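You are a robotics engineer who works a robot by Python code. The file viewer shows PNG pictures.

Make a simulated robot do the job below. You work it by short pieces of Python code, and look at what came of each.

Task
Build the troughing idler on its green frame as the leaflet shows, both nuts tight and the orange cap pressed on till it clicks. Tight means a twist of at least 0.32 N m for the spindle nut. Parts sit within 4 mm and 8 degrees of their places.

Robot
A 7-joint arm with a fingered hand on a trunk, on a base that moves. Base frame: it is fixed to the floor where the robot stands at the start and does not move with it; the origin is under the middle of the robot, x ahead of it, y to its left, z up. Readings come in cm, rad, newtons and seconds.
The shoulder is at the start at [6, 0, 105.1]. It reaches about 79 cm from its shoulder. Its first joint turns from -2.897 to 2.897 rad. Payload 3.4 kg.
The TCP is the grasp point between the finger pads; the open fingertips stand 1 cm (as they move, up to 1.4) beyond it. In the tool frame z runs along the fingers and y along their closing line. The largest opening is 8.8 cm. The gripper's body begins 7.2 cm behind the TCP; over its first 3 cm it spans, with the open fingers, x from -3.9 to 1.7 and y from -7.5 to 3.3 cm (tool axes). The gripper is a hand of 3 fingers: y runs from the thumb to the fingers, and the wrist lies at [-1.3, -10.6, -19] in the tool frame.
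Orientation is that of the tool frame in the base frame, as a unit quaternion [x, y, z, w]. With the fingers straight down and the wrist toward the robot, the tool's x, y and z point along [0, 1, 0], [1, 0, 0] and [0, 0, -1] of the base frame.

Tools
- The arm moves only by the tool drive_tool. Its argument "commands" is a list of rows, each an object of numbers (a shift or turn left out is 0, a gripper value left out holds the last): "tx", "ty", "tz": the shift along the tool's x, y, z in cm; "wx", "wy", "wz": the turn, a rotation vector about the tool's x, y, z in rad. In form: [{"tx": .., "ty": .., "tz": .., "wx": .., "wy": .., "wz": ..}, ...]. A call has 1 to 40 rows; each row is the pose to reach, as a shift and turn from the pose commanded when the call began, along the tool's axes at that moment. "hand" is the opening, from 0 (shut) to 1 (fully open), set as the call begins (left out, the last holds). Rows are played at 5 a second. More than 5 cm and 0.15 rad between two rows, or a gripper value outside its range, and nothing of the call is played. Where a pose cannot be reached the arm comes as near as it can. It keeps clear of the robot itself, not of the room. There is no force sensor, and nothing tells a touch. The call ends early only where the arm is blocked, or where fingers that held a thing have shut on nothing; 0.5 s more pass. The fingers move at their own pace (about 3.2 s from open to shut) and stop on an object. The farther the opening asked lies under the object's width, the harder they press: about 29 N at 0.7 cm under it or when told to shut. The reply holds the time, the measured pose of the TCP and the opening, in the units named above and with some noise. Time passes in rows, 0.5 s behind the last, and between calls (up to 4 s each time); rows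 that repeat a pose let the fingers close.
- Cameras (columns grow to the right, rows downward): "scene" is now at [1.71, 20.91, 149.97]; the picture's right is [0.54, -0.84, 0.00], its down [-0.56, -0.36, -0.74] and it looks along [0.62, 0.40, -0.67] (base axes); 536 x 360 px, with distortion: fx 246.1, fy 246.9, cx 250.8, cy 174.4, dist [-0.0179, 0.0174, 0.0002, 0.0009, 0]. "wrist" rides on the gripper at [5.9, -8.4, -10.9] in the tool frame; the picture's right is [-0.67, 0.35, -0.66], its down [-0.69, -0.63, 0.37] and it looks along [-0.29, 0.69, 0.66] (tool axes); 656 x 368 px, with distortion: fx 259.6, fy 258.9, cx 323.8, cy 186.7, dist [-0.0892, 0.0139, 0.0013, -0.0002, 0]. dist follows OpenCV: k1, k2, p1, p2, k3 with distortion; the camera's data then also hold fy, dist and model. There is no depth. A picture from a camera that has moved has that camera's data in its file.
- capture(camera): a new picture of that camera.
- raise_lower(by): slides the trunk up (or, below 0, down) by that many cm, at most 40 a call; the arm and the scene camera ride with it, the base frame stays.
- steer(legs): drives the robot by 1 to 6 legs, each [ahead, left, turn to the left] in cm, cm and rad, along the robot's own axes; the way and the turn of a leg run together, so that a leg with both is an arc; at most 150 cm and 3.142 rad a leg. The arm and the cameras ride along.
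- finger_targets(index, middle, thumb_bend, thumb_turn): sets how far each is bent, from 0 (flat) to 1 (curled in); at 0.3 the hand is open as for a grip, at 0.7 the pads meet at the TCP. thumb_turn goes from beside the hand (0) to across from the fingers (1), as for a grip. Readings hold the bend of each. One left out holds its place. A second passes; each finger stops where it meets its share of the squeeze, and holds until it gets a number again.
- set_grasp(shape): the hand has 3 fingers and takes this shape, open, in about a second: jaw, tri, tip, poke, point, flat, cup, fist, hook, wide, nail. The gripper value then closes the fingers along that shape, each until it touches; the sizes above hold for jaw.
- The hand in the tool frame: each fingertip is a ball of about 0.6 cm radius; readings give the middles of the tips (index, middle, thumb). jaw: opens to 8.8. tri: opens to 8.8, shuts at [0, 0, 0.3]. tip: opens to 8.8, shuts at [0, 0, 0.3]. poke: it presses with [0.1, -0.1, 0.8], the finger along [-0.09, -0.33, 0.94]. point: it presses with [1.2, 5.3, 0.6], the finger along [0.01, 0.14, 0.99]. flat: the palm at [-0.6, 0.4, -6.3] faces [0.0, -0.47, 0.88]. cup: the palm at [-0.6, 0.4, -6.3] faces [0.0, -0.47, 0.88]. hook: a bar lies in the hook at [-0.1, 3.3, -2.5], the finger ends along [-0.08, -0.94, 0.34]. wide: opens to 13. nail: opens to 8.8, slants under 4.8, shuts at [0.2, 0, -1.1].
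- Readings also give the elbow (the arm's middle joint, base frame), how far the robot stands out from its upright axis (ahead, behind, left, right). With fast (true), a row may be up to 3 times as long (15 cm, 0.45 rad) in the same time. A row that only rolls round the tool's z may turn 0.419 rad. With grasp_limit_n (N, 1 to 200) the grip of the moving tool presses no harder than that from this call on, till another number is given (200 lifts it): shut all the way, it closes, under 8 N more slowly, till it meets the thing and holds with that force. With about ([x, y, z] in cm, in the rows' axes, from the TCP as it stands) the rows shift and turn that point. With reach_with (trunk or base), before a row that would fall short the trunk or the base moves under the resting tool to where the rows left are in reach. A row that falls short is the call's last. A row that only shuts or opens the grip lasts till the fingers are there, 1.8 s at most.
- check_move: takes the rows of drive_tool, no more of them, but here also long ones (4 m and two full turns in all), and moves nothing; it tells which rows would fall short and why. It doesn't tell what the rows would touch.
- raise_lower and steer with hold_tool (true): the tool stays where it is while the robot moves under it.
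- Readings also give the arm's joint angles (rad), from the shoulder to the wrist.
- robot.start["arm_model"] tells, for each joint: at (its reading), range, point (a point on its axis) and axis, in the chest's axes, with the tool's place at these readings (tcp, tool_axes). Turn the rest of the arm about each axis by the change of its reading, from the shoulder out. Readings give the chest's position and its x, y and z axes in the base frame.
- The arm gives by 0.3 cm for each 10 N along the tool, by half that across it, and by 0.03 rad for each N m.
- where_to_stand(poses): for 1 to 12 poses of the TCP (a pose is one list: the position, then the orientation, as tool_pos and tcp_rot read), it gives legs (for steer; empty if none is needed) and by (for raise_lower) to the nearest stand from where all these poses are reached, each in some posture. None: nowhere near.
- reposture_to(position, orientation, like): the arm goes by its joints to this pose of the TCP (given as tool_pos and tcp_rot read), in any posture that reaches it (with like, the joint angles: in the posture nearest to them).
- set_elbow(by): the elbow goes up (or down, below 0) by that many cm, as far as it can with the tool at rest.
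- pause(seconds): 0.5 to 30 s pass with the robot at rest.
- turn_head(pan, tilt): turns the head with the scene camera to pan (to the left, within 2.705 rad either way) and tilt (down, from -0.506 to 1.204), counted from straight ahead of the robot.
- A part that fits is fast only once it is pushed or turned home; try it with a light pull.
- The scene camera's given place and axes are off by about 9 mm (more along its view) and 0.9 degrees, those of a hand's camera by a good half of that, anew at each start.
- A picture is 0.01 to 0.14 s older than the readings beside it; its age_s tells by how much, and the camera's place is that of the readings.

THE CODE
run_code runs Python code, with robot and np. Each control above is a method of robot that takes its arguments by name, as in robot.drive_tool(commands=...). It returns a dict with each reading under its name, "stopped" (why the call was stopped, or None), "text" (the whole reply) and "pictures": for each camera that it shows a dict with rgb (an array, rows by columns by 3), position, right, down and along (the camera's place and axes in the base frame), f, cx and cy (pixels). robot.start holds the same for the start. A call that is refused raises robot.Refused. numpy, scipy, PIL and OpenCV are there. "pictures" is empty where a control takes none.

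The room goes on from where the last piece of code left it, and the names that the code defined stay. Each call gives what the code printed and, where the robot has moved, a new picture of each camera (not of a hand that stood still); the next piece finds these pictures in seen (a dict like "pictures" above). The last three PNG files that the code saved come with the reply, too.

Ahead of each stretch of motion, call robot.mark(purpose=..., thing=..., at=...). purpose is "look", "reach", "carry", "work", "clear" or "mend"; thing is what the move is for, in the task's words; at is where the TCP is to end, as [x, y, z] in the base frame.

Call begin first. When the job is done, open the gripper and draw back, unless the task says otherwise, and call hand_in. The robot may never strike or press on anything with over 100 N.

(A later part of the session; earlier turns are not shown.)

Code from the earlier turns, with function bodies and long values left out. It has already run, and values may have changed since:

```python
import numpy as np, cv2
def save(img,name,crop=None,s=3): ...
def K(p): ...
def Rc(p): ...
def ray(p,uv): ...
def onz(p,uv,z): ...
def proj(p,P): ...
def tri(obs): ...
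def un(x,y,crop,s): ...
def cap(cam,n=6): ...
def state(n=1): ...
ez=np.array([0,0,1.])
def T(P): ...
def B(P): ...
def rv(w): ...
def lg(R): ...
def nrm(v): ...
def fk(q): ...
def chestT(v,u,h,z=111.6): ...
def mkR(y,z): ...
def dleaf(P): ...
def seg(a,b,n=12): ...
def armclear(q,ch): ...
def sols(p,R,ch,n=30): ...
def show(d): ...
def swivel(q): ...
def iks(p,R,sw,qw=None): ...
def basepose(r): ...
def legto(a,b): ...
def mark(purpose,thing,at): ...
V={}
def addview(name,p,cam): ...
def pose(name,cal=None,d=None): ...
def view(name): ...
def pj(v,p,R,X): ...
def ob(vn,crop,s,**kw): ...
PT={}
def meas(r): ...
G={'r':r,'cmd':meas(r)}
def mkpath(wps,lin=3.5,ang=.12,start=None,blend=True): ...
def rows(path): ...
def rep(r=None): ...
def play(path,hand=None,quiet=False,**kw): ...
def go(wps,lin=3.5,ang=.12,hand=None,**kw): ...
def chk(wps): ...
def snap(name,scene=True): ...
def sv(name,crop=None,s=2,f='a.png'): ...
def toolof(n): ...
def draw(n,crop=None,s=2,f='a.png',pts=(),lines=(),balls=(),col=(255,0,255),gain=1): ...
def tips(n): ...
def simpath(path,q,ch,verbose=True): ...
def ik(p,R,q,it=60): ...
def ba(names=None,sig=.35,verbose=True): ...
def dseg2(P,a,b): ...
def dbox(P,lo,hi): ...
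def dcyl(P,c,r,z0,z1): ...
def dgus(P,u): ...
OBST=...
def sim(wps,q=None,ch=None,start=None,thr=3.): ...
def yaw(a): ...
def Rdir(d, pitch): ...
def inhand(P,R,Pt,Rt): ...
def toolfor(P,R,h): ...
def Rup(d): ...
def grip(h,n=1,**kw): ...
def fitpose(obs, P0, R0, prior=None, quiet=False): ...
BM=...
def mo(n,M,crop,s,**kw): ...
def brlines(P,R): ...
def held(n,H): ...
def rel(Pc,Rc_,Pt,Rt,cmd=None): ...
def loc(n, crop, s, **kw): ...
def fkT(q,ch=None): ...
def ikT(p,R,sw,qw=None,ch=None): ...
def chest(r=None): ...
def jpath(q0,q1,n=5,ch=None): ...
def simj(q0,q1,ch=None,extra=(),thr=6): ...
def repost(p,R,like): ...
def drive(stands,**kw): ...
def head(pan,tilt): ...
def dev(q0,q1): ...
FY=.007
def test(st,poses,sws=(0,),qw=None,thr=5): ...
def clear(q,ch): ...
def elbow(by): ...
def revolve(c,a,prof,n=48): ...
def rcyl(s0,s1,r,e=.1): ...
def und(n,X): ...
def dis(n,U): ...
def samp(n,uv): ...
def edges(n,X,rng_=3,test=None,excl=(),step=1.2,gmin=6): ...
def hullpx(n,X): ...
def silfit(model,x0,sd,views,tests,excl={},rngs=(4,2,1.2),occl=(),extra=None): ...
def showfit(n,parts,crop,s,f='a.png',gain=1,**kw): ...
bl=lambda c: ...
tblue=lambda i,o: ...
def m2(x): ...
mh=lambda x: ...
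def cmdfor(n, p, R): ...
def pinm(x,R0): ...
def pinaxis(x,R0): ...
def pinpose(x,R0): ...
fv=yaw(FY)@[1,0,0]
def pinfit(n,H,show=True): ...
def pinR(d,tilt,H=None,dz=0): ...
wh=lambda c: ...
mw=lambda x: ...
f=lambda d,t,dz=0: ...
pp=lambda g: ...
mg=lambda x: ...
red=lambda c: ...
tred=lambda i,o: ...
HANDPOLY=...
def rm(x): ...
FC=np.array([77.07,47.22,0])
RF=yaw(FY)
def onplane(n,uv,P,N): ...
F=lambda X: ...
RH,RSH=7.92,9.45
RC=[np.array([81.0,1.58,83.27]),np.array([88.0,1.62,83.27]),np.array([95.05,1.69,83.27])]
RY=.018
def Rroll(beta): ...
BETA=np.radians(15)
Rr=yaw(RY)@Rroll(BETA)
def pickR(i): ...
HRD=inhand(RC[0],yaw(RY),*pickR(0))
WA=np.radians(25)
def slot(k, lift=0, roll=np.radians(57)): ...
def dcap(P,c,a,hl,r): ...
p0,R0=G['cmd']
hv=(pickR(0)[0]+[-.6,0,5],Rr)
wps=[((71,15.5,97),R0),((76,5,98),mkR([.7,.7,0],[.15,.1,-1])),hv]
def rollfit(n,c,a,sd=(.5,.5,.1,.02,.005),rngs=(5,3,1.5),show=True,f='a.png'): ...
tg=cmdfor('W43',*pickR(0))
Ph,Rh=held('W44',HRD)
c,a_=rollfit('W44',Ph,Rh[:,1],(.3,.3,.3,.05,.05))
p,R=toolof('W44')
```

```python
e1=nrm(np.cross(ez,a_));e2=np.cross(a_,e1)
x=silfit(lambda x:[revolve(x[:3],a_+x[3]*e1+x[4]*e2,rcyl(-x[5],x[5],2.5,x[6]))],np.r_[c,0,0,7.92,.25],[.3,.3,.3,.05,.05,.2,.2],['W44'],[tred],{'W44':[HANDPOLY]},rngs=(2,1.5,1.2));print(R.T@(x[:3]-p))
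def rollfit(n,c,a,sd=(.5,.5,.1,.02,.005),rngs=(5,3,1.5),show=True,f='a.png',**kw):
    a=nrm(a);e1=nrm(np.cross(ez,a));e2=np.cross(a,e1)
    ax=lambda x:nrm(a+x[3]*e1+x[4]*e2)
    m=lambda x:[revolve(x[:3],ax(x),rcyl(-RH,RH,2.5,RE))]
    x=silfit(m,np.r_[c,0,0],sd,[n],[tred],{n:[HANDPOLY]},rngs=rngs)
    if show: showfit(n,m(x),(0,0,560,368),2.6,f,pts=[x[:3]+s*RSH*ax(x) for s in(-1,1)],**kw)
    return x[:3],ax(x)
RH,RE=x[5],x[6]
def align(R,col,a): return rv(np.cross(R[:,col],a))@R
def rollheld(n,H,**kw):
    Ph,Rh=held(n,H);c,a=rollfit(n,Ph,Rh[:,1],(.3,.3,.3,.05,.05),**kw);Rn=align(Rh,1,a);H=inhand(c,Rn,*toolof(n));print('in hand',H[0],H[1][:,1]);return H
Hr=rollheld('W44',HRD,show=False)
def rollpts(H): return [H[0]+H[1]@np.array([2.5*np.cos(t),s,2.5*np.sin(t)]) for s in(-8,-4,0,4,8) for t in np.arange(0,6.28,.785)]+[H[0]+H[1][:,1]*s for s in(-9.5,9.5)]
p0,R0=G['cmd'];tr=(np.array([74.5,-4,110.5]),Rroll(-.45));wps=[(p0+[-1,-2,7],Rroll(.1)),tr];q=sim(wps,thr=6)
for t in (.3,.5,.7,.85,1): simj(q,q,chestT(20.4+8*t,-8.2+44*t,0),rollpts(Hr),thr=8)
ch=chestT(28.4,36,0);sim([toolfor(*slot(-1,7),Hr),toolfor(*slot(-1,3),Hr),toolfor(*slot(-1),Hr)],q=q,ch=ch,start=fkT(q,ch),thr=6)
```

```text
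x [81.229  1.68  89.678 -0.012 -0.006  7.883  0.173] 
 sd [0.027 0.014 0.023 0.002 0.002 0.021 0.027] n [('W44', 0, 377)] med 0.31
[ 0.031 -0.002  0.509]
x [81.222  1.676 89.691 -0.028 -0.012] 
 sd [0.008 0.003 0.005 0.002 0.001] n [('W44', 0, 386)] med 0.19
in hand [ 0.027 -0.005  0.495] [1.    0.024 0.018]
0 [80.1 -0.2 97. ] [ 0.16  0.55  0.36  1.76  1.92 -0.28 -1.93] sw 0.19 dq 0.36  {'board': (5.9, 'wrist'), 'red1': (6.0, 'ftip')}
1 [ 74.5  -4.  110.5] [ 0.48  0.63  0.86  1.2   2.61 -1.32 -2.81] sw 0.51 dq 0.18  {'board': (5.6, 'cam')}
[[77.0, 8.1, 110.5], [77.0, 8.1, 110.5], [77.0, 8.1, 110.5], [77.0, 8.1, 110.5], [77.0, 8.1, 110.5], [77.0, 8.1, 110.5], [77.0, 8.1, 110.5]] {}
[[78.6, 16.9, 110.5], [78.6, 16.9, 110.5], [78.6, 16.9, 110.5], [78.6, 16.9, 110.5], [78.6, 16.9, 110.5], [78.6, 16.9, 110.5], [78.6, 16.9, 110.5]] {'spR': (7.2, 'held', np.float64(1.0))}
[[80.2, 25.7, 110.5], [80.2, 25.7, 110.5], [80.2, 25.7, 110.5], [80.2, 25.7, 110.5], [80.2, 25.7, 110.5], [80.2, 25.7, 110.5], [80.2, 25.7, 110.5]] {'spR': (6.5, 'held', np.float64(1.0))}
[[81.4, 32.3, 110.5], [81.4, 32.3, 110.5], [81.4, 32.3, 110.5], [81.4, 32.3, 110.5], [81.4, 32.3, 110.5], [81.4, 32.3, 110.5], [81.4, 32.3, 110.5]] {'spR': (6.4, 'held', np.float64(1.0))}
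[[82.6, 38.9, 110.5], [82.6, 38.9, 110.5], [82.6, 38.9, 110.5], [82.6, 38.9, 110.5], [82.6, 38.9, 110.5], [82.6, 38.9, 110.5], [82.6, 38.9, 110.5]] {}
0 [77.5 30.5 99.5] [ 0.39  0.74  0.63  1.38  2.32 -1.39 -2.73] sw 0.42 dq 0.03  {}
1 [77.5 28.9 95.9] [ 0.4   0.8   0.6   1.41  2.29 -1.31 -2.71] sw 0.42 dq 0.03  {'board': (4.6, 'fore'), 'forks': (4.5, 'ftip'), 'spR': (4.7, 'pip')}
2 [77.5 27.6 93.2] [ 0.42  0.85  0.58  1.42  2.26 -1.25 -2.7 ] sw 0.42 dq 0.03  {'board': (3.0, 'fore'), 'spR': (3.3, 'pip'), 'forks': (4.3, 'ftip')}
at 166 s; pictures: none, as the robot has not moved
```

```python
qa=np.array(G['r']['joint angles']);qb=ikT(*tr,0,[0,1.2,0])
for wps in (jpath(qa,qb,6),[fkT(np.array([.15,.55,.3,1.62,.45,.2,-.6])),tr]):
    q=sim(wps,thr=6);simj(qa,qb,extra=rollpts(Hr))
    sim([toolfor(*slot(-1,3),Hr),toolfor(*slot(-1),Hr)],q=q,ch=ch,start=fkT(q,ch),thr=6)
```

```text
0 [82.6  4.1 93.2] [ 0.24  0.75  0.49  1.71  0.76 -0.21 -0.9 ] sw 0.33 dq 0.09  {'red1': (5.6, 'ftip')}
1 [82.7  5.2 96.1] [ 0.02  0.67  0.18  1.61  0.9   0.15 -0.9 ] sw 0.11 dq 0.13  {}
2 [81.6  4.7 99. ] [-0.16  0.63 -0.1   1.51  0.76  0.46 -0.66] sw -0.06 dq 0.11  {}
3 [ 79.9   2.8 102.2] [-0.25  0.6  -0.26  1.4   0.58  0.73 -0.44] sw -0.15 dq 0.09  {}
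4 [ 77.5  -0.3 105.9] [-0.31  0.57 -0.38  1.3   0.42  1.   -0.25] sw -0.21 dq 0.07  {}
5 [ 74.5  -4.  110.5] [-0.36  0.54 -0.49  1.2   0.26  1.26 -0.08] sw -0.27 dq 0.05  {}
[[81.0, 1.7, 90.3], [82.6, 4.1, 93.2], [82.7, 5.2, 96.1], [81.6, 4.7, 99.0], [79.9, 2.8, 102.2], [77.5, -0.3, 105.9], [74.5, -4.0, 110.5]] {'w2': (3.0, 'held', np.float64(0.0)), 'brR': (3.6, 'held', np.float64(0.25)), 'red1': (4.3, 'held', np.float64(0.04))}
0 [77.5 28.9 95.9] [-0.41  0.79 -0.59  1.41 -0.    1.1  -0.04] sw -0.41 dq 0.03  {'board': (4.6, 'fore'), 'forks': (4.5, 'ftip'), 'spR': (4.7, 'pip')}
1 [77.5 27.6 93.2] [-0.37  0.85 -0.58  1.42  0.01  1.03 -0.05] sw -0.42 dq 0.03  {'board': (3.1, 'fore'), 'spR': (3.3, 'pip'), 'forks': (4.3, 'ftip')}
0 [ 82.8   3.4 101.8] [-0.1   0.53 -0.02  1.62  0.93  0.27 -0.96] sw -0.01 dq 0.12  {'red1': (5.8, 'ftip')}
1 [ 74.5  -4.  110.5] [-0.42  0.56 -0.59  1.2   0.33  1.27 -0.11] sw -0.33 dq 0.15  {}
[[81.0, 1.7, 90.3], [82.6, 4.1, 93.2], [82.7, 5.2, 96.1], [81.6, 4.7, 99.0], [79.9, 2.8, 102.2], [77.5, -0.3, 105.9], [74.5, -4.0, 110.5]] {'w2': (3.0, 'held', np.float64(0.0)), 'brR': (3.6, 'held', np.float64(0.25)), 'red1': (4.3, 'held', np.float64(0.04))}
0 [77.5 28.9 95.9] [-0.46  0.83 -0.69  1.41  0.08  1.1  -0.09] sw -0.49 dq 0.03  {'board': (4.3, 'fore'), 'forks': (4.5, 'ftip'), 'spR': (4.7, 'pip')}
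1 [77.5 27.6 93.2] [-0.43  0.88 -0.67  1.42  0.1   1.04 -0.11] sw -0.50 dq 0.03  {'board': (2.8, 'fore'), 'spR': (3.3, 'pip'), 'forks': (4.3, 'ftip')}
at 166 s; pictures: none, as the robot has not moved
```

```python
def endq(wps,q=None,ch=None,start=None):
    return simpath(mkpath(wps,1.5,.05,start=start),np.array(G['r']['joint angles']) if q is None else q,ch or chest())[-1]
def tune(base,du=-2,sw=0,sign=1,**kw):
    n=len(base);res=[]
    for dy in np.arange(-.24,.25,.03):
        w=[(p+np.array([0,du,0])*s,yaw(dy*s)@R) for (p,R),s in zip(base,np.sin(np.pi*np.arange(1,n+1)/n))];q=endq(w,**kw)
        res.append((abs(swivel(q)-sw)+.5*abs(dy)+(5 if q[5]*sign<0 else 0),dy,w,q))
    print([(round(r[1],2),round(swivel(r[3]),2),int(np.sign(r[3][5]))) for r in res])
    b=min(res,key=lambda r:r[0]);print('dy',b[1]);return b[2]
np.set_printoptions(legacy='1.25')
wps=tune(jpath(qa,qb,6));q=sim(wps,thr=6)
if q[5]>0 and abs(swivel(q))<.15:
    go(wps,lin=3);q=np.array(G['r']['joint angles']);print(swivel(q))
    if q[5]>0:
        drive([(20,25,0),(28.3,36,0)])
        snap('45');Hr=rollheld('W45',Hr);sv('S45',None,2.6,'b.png')
        sim([toolfor(*slot(-1,7),Hr),toolfor(*slot(-1,3),Hr),toolfor(*slot(-1),Hr)],thr=6)
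```

```text
[(-0.24, -0.54, 1), (-0.21, -0.5, 1), (-0.18, -0.45, 1), (-0.15, -0.41, 1), (-0.12, -0.36, 1), (-0.09, -0.32, 1), (-0.06, -0.29, 1), (-0.03, -0.25, 1), (0.0, -0.22, 1), (0.03, -0.19, 1), (0.06, -0.16, 1), (0.09, -0.13, 1), (0.12, -0.11, 1), (0.15, -0.08, 1), (0.18, -0.06, 1), (0.21, -0.04, 1), (0.24, -0.03, 1)]
dy 0.24
0 [82.6  3.1 93.2] [ 0.38  0.79  0.59  1.7   0.55 -0.11 -0.88] sw 0.41 dq 0.07  {'red1': (5.5, 'ftip')}
1 [82.7  3.4 96.1] [ 0.34  0.77  0.5   1.53  0.53  0.27 -0.89] sw 0.34 dq 0.10  {}
2 [81.6  2.7 99. ] [ 0.24  0.72  0.35  1.39  0.44  0.58 -0.75] sw 0.23 dq 0.10  {}
3 [ 79.9   1.1 102.2] [ 0.14  0.65  0.21  1.32  0.32  0.8  -0.54] sw 0.13 dq 0.07  {}
4 [ 77.5  -1.3 105.9] [ 0.03  0.57  0.07  1.27  0.17  1.   -0.26] sw 0.04 dq 0.07  {}
5 [ 74.5  -4.  110.5] [-0.07  0.5  -0.05  1.2   0.01  1.24  0.05] sw -0.03 dq 0.06  {}
t 169.3 stop None p [ 74.3   -4.19 110.62] err [-0.19 -0.19  0.12] [-0.002 -0.003 -0.002] open 4.04 q [-0.07  0.49 -0.05  1.21  0.01  1.24  0.04] chest [ 20.4  -8.4 111.7]
-0.02606186529434594
base [28.172 35.47  -0.007]
t 172.7 stop None p [ 82.19  38.14 110.51] err [0. 0. 0.] [0. 0. 0.] open 4.05 q [-0.07  0.49 -0.05  1.21  0.01  1.24  0.04] chest [ 28.2  35.5 111.6]
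x [ 82.097  37.967 110.074  -0.018   0.001] 
 sd [0.004 0.003 0.008 0.001 0.002] n [('W45', 0, 401)] med 0.27
in hand [0.075 0.096 0.53 ] [0.999 0.04  0.01 ]
0 [77.5 30.5 99.6] [-0.18  0.67 -0.18  1.36 -0.31  1.24  0.13] sw -0.11 dq 0.03  {}
1 [77.5 28.8 96. ] [-0.15  0.72 -0.18  1.4  -0.31  1.14  0.13] sw -0.12 dq 0.03  {'forks': (4.6, 'ftip'), 'board': (5.2, 'fore'), 'spR': (4.9, 'pip')}
2 [77.5 27.6 93.3] [-0.13  0.77 -0.19  1.41 -0.31  1.07  0.13] sw -0.13 dq 0.03  {'board': (3.7, 'fore'), 'spR': (3.4, 'pip'), 'forks': (4.3, 'ftip')}
at 173 s; pictures: scene, wrist, a.png, b.png
```

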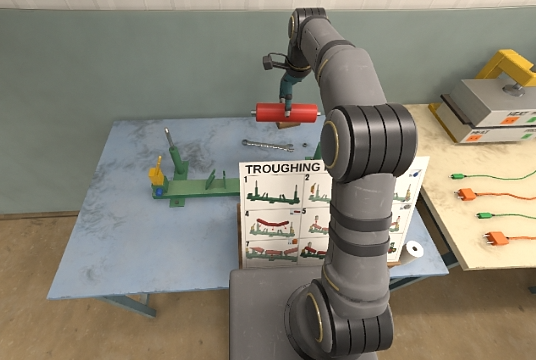

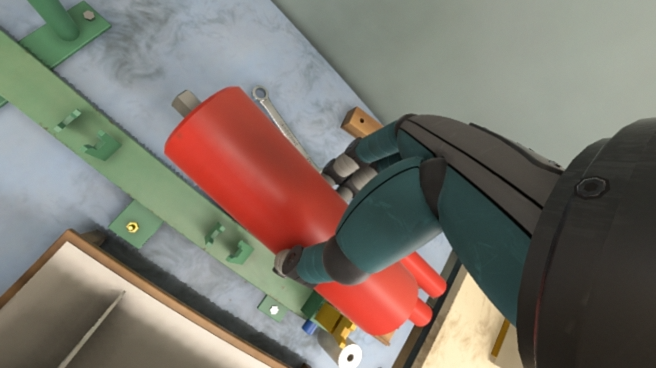

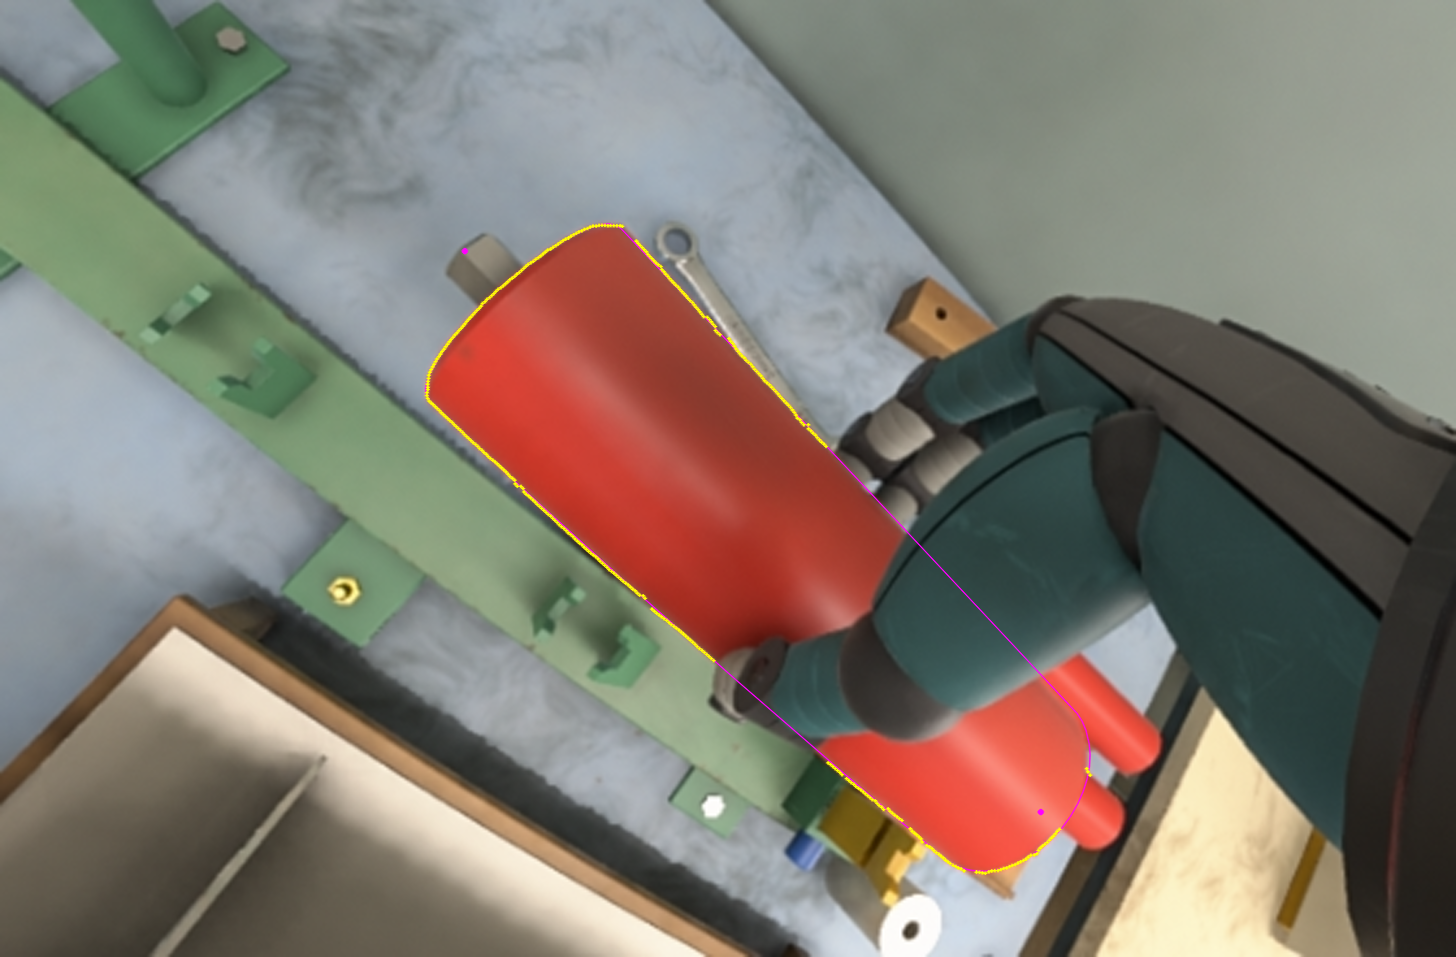

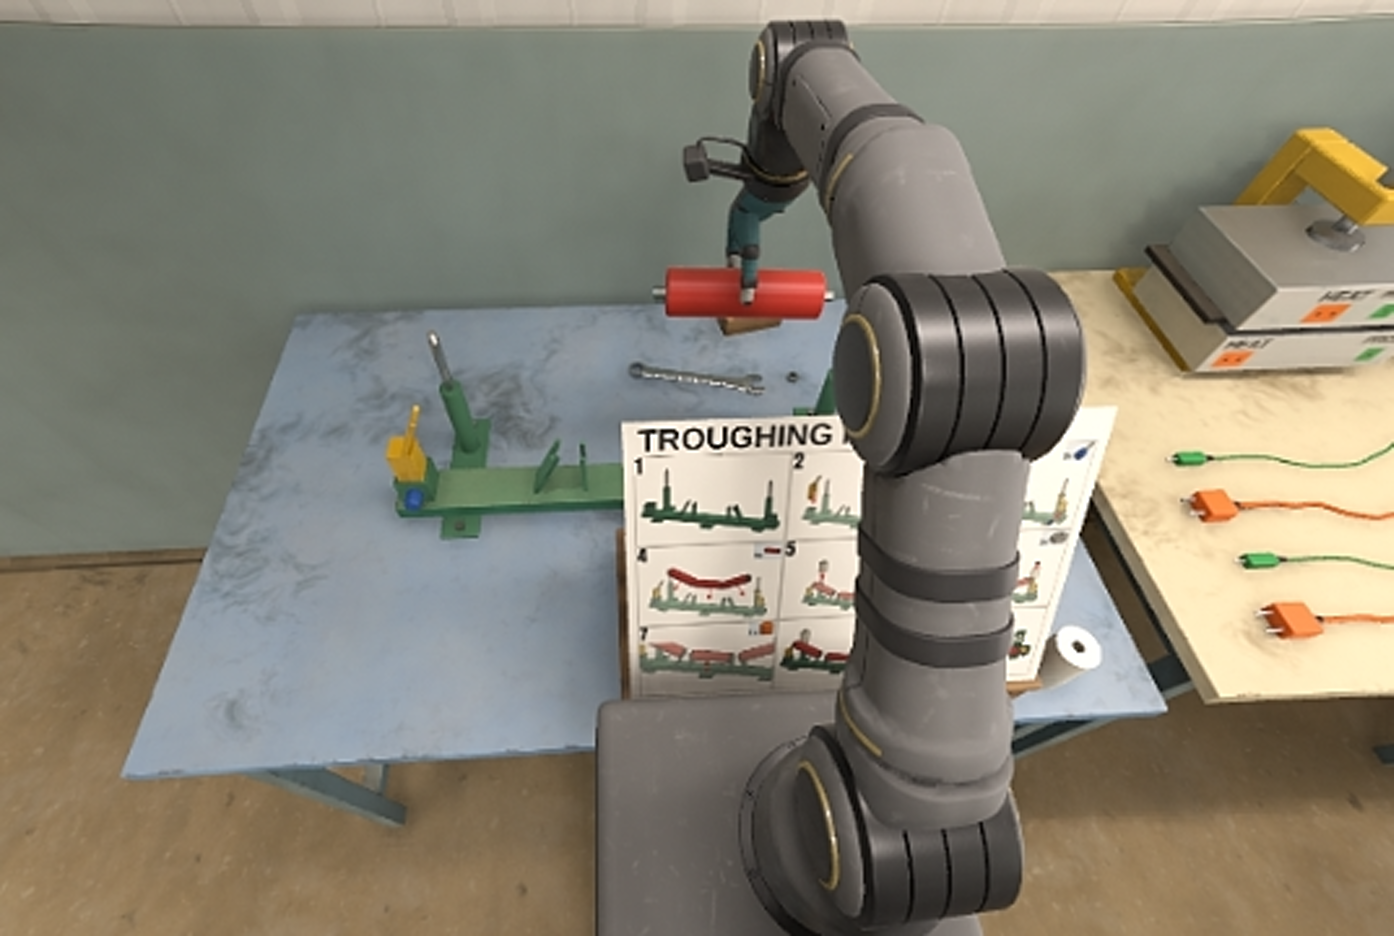

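```python
go([toolfor(*slot(-1,9),Hr),toolfor(*slot(-1,4.7),Hr)],lin=2.5)
snap('46');Hr=rollheld('W46',Hr,show=False)
def forkpts(k,side):  # outline of the fork plate, inner and outer face
    c,Rw=slot(k,0,0);o=[(-1.5,-4),(-1.5,1.5),(-.93,1.5),(-.62,.65),(-.62,-.65),(.62,-.65),(.62,.65),(.93,1.5),(1.5,1.5),(1.5,-4)]
    return [np.array([c+Rw@[a,side*s,b] for a,b in o]) for s in (8.15,8.75)]
FL_=lambda k:forkpts(k,1)+forkpts(k,-1)
draw('W46',(90,60,270,220),7,lines=FL_(-1)+FL_(0),gain=1.3);draw('W46',(280,230,460,368),7,'b.png',lines=FL_(-1),gain=1.3);draw('W46',None,2.2,'c.png',lines=FL_(-1)+FL_(0)+FL_(1),pts=[PT[k] for k in ('nip','boltF','ftFL','ftFR','plRa','plLa')])
```

```text
t 174.8 stop None p [77.61 29.28 97.57] err [ 0.14 -0.29  0.03] [-0.001  0.     0.001] open 4.02 q [-0.15  0.7  -0.18  1.38 -0.31  1.18  0.13] chest [ 28.1  35.4 111.6]
x [77.299 29.203 97.016 -0.005  0.013] 
 sd [0.002 0.002 0.009 0.    0.002] n [('W46', 0, 449)] med 0.19
in hand [0.129 0.137 0.526] [ 0.999  0.034 -0.003]
at 175 s; pictures: scene, wrist, a.png, b.png, c.png
```

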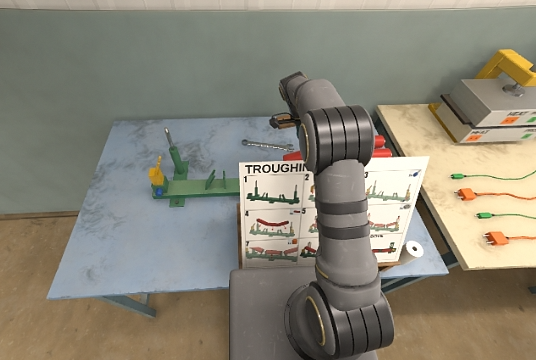

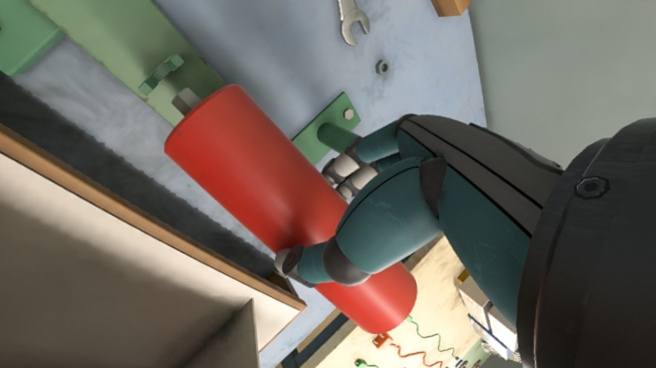

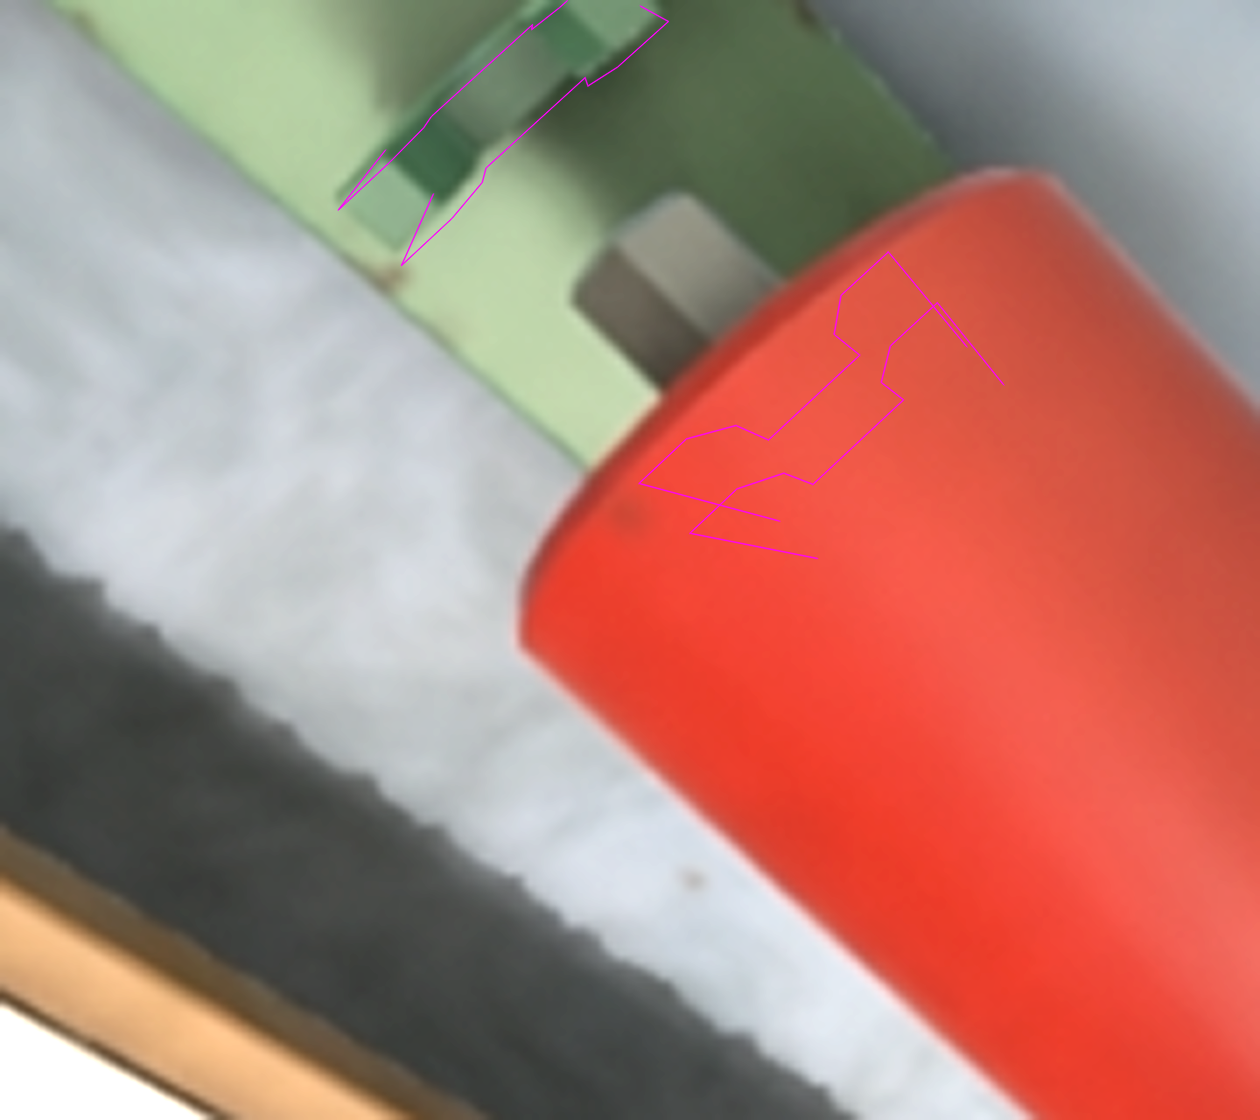

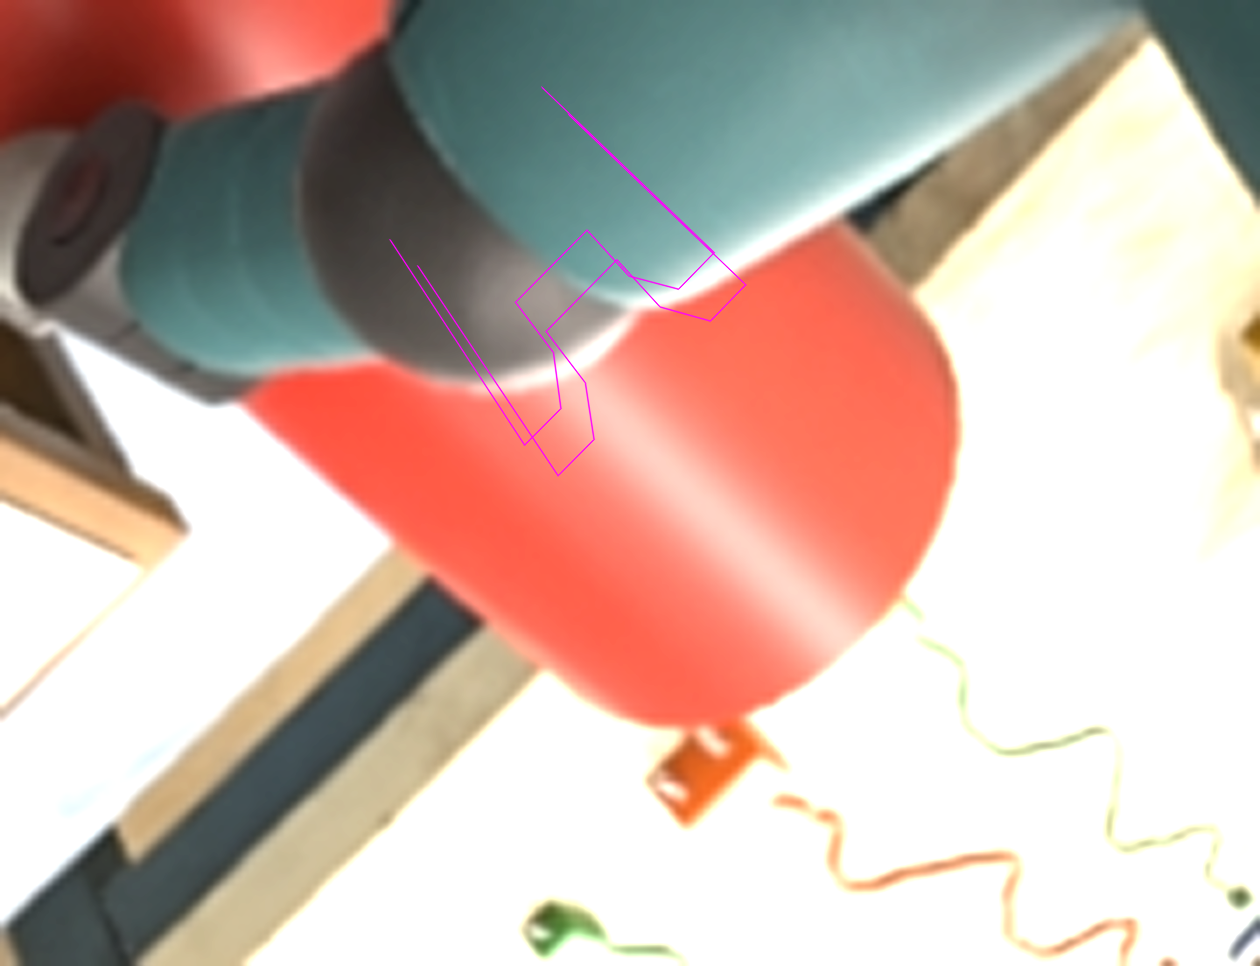

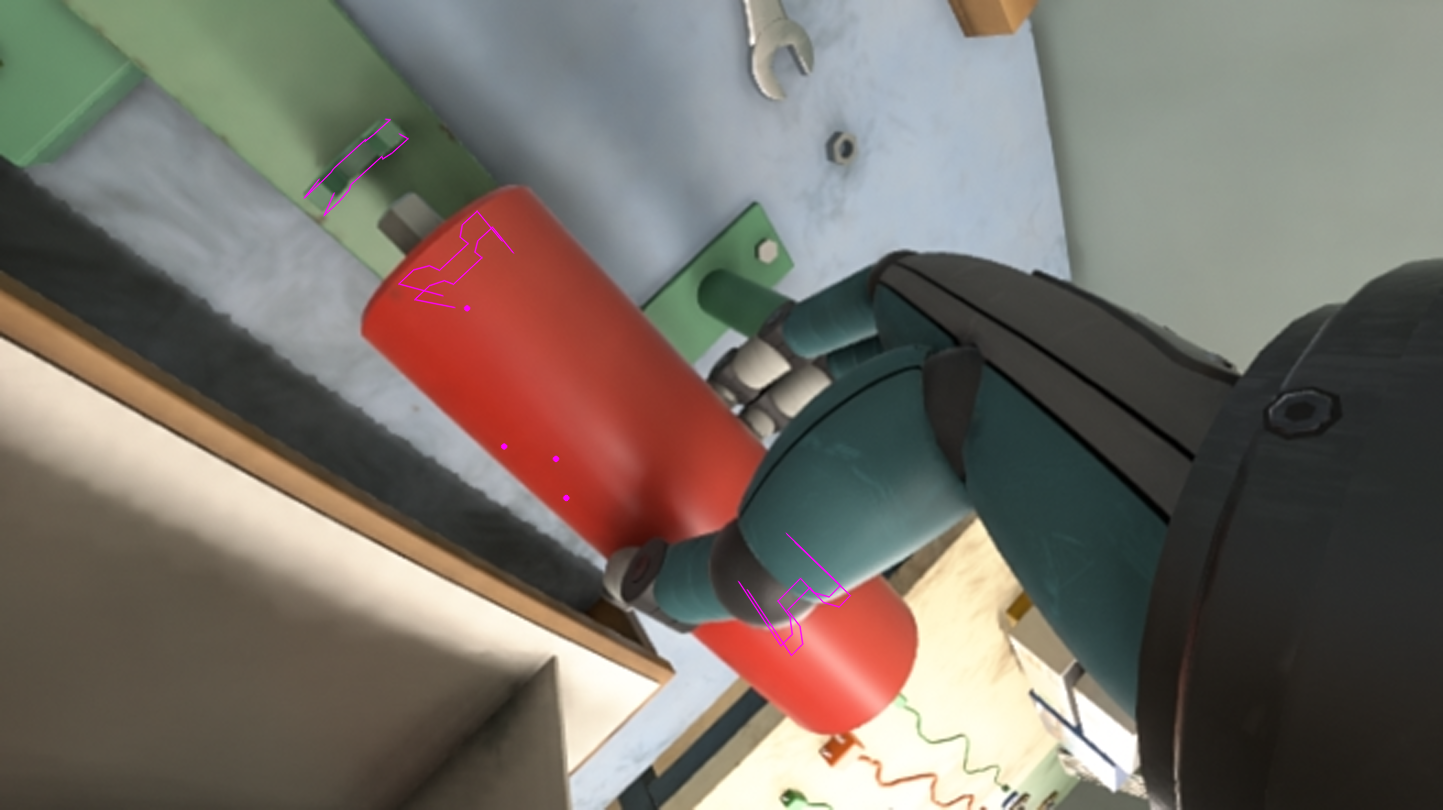

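```python
draw('W45',(40,95,270,280),6,'a.png');draw('W46',(125,10,405,150),5,'b.png',gain=1.2);draw('W12',(0,120,200,260),7,'c.png',gain=1.1)
```

```text
at 175 s; pictures: a.png, b.png, c.png
```

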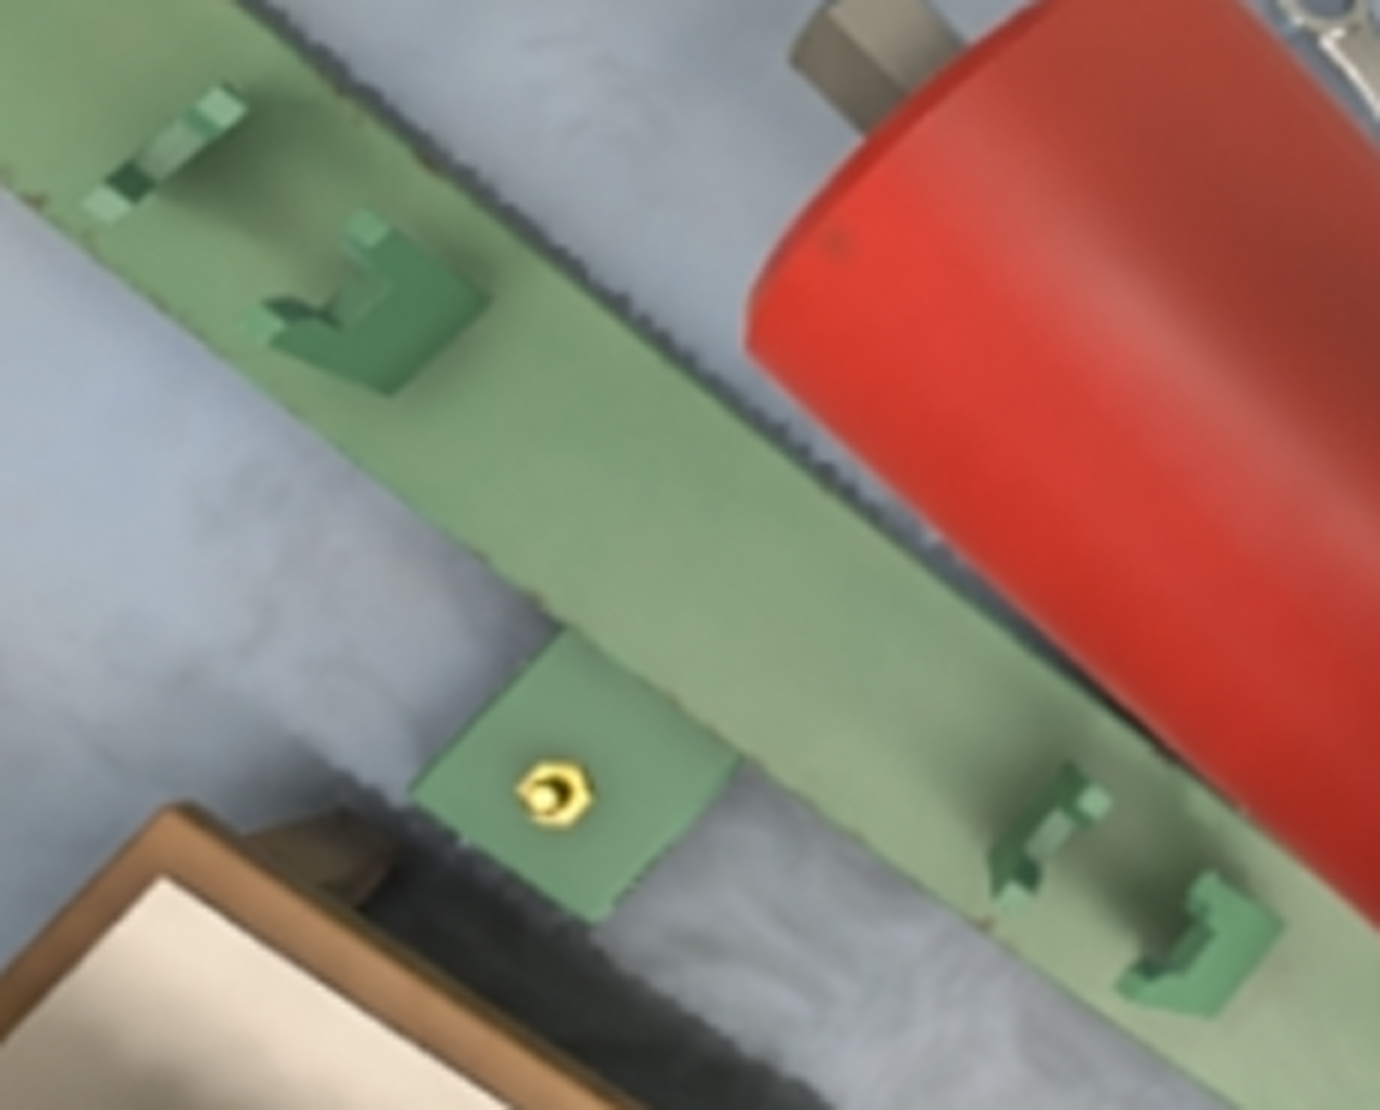

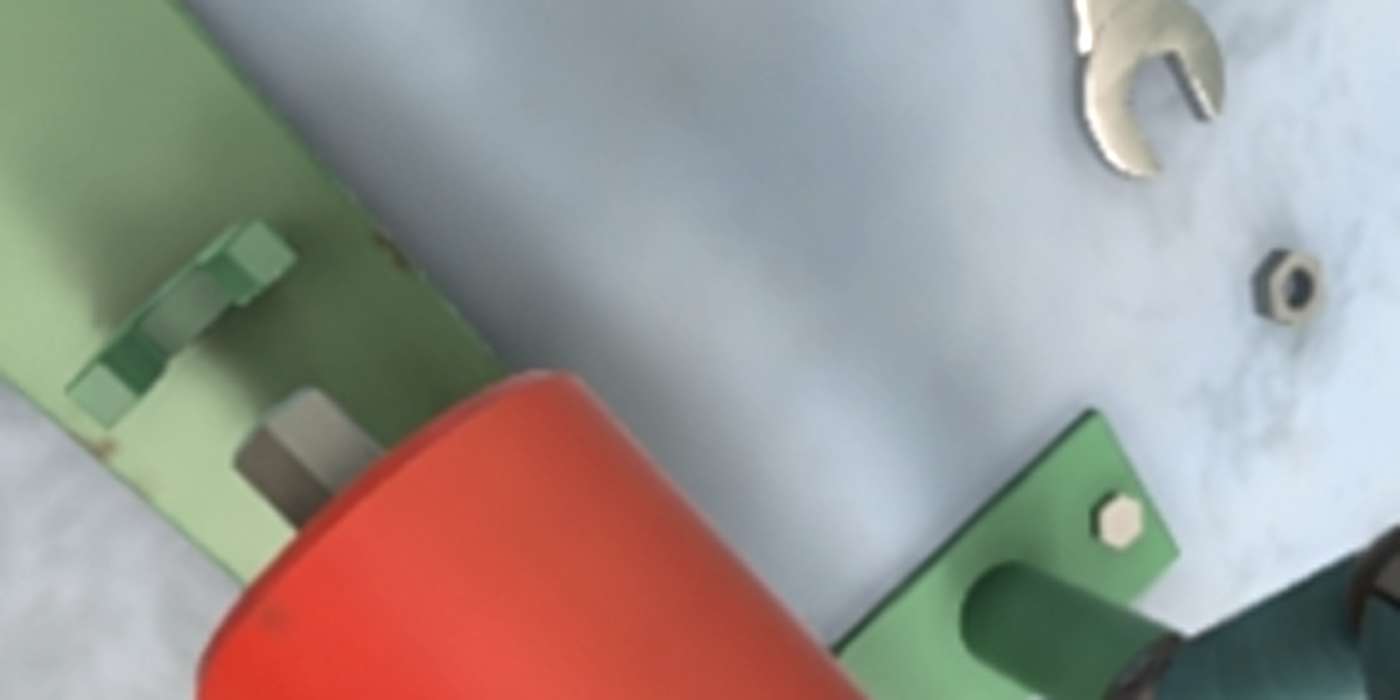

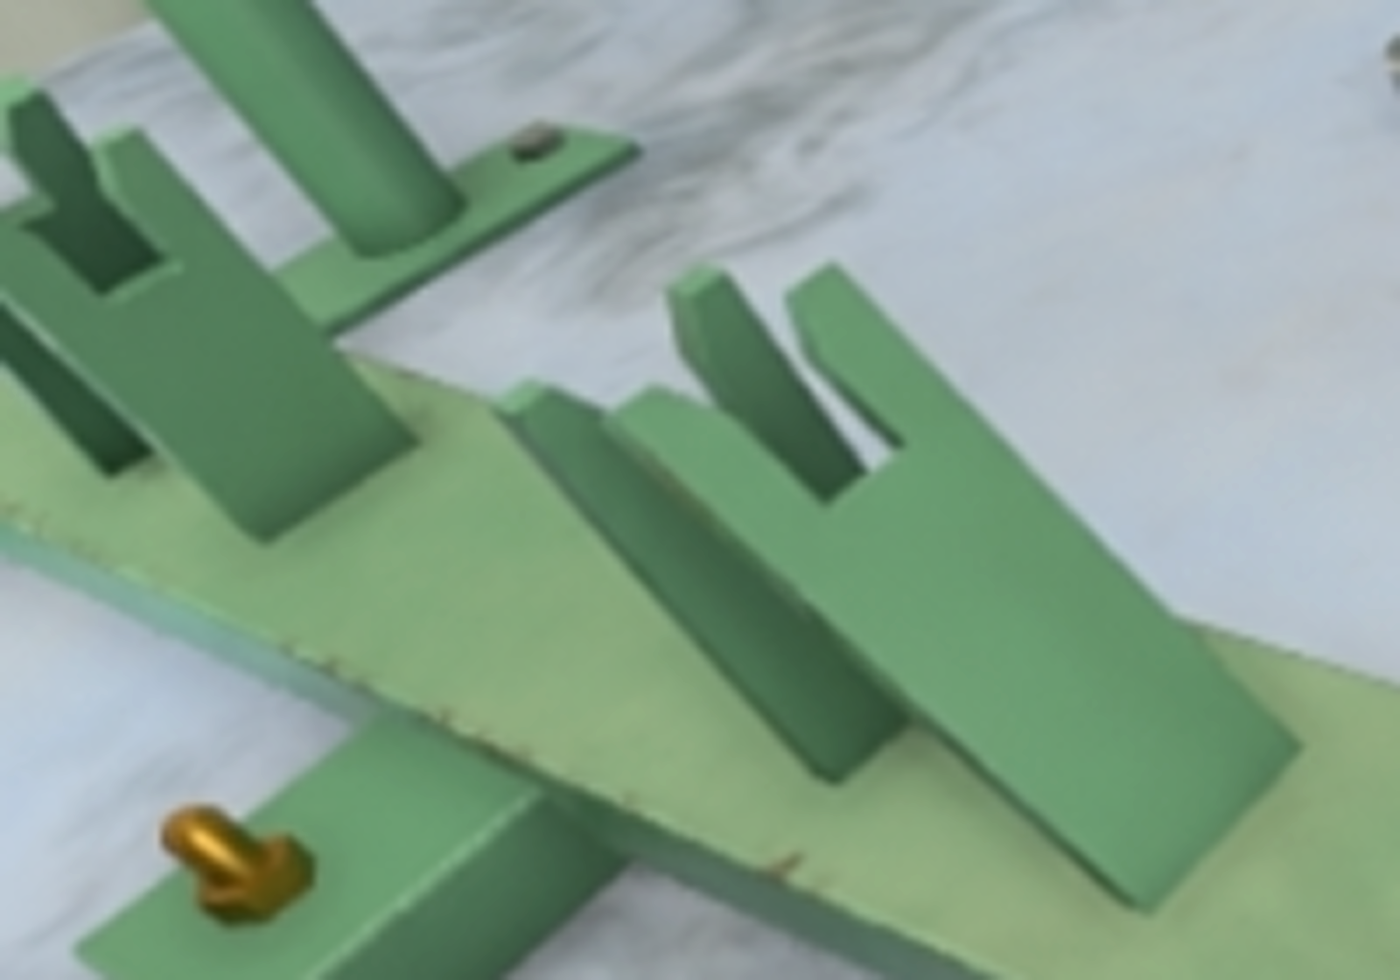

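```python
ob('W45',(40,95),6,LsF=(105,203),LsB=(222,106),LvF=(260,324),LvB=(367,229),RvF=(1014,893),RvB=(1093,801),plLa=(389,396),plLb=(490,298),plRa=(1213,1020),plRb=(1285,925),nip=(541,796),nbFL=(409,795),nbFR=(594,925),rust=(986,923),RsF=(1134,986),RsB=(1208,891))
ob('W45',(0,0),2.6,boltLB=(231,39),boltF=(713,806),w2=(910,930),ftLB=(290,65),ftFL=(668,797))
ob('W46',(125,10),5,RvF=(102,393),RvB=(260,253),n2=(1297,289),boltB=(1121,520),ftBR=(1180,550),rust=(104,447))
ob('W46',(0,0),2.2,gusR=(555,656),whBR=(659,686))
ob('W10',(0,120),6,RvF=(651,541),RvB=(772,446),LvF=(168,333),LvB=(286,270),LsF=(85,289),LsB=(202,224),plLb=(498,489),nbFL=(268,908),nbFR=(398,995),rust=(822,869),RsF=(740,558),RsB=(867,457))
ob('W12',(0,120),7,RvF=(522,400),RvB=(696,282),LvB=(117,141),plRa=(1150,913),plRb=(1302,746),plLa=(264,545),plLb=(419,441),nbFL=(74,950),rust=(783,867),nip=(187,824),boltLB=(532,137),ftLB=(641,146),RsF=(630,400),RsB=(811,277))
ob('W12',(190,60),4.2,boltF=(210,1147),skH=(495,1008),skFLo=(355,905),skFRb=(628,1102),ftFL=(72,1180),n2=(590,396),p1=(501,86),p2=(642,84))
import time;t0=time.time();ba(verbose=False);print(time.time()-t0,V['W46']['d'])
for k in 'LsF LsB LvF LvB RvF RvB RsF RsB plLa plLb plRa plRb nip nbFL nbFR skH slH skFRo slFRo slFLo boltF boltB boltL boltLB'.split(): print(k,F(PT[k]),end='; ')
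c,Rw=slot(-1,0,0);print()
for k in ('RsF','RsB','plRa','plRb'): print(k,Rw.T@(PT[k]-c))
Pb=PT['skH']+2.03*fv-[0,0,2.18]
for k in ('ti_p','ti_m','to_p'): print(k,Rw.T@(Pb+Rup(np.pi/2+FY)@np.array(BM[k])-c))
Ph,Rh=held('W46',Hr);print('roller',Rw.T@(Ph-c),Rw.T@Rh[:,1])
```

```text
scene [-0.543  0.139  0.386 -0.001  0.021 -0.013] wrist [ 0.413  0.628  0.157 -0.011 -0.     0.005] sd [0.025 0.028 0.043 0.001 0.001 0.001]
{'S0': 0.32, 'S17': 0.41, 'S2': 0.3, 'S21': 0.4, 'W0': 0.25, 'W10': 0.21, 'W12': 0.22, 'W16': 0.13, 'W18': 0.18, 'W2': 0.27, 'W20': 0.25, 'W22': 0.15, 'W27': 0.28, 'W3': 0.26, 'W34': 0.12, 'W38': 0.37, 'W39': 0.37, 'W4': 0.13, 'W45': 0.19, 'W46': 0.25, 'W6': 0.21, 'W9': 0.26, 'tips': 0.66}
bad []
4.892224550247192 [ 0.051  0.01   0.038  0.     0.001 -0.001]
LsF [-1.1  11.36 90.53]; LsB [ 1.33 11.31 90.58]; LvF [-1.1   8.43 90.03]; LvB [ 1.3   8.45 89.93]; RvF [-1.13 -8.45 89.97]; RvB [ 1.28 -8.48 89.99]; RsF [ -1.12 -11.41  90.64]; RsB [  1.28 -11.41  90.6 ]; plLa [-1.34  8.19 83.06]; plLb [ 1.6   8.25 83.03]; plRa [ -1.44 -15.19  83.09]; plRb [  1.51 -15.18  83.06]; nip [-5.86  0.03 83.84]; nbFL [-7.78  2.29 82.15]; nbFR [-7.8  -2.52 82.19]; skH [ -2.04 -29.91  85.3 ]; slH [-2.12 29.99 85.32]; skFRo [ -1.93 -31.89  87.12]; slFRo [-2.08 28.01 87.24]; slFLo [-2.05 32.03 87.23]; boltF [ -4.56 -24.94  81.14]; boltB [ 12.25 -24.91  80.99]; boltL [-4.35 25.22 80.81]; boltLB [12.29 24.82 81.04]; 
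RsF [-1.121  8.496  1.542]
RsB [1.282 8.509 1.508]
plRa [-1.437  8.26  -6.895]
plRb [ 1.506  8.276 -6.922]
ti_p [ 1.467 -8.112  1.581]
ti_m [-1.493 -8.112  1.581]
to_p [ 1.467 -8.644  1.609]
roller [ 0.155 -0.251  4.508] [-0.     1.     0.014]
at 175 s; pictures: none, as the robot has not moved
```

```python
FC=FC+.07*fv
c0=G['cmd'];Pc,Rcur=Ph,Rh
def f(l):
    P_,R_=slot(-1,l);return rel(Pc,Rcur,P_+.04*R_[:,1],R_,c0)
go([f(4.2),f(1.2)],lin=.6)
snap('47',False);Hn=rollheld('W47',Hr,lines=FL_(-1)+FL_(0));Ph,Rh=held('W47',Hn);c,Rw=slot(-1,0,0);print('roller',Rw.T@(Ph-c),Rw.T@Rh[:,1])
draw('W47',(120,50,260,170),8,'b.png',gain=1.4)
```

```text
t 176.5 stop None p [77.33 28.17 94.44] err [-0.08 -0.27  0.03] [0.003 0.005 0.002] open 4.03 q [-0.14  0.75 -0.19  1.41 -0.32  1.1   0.14] chest [ 28.2  35.4 111.6]
x [77.078 27.977 94.107 -0.     0.009] 
 sd [0.008 0.005 0.023 0.001 0.005] n [('W47', 0, 328)] med 0.55
in hand [0.053 0.109 0.6  ] [ 1.     0.028 -0.01 ]
roller [-0.197 -0.071  1.376] [0.002 1.    0.013]
at 177 s; pictures: scene, wrist, a.png, b.png
```

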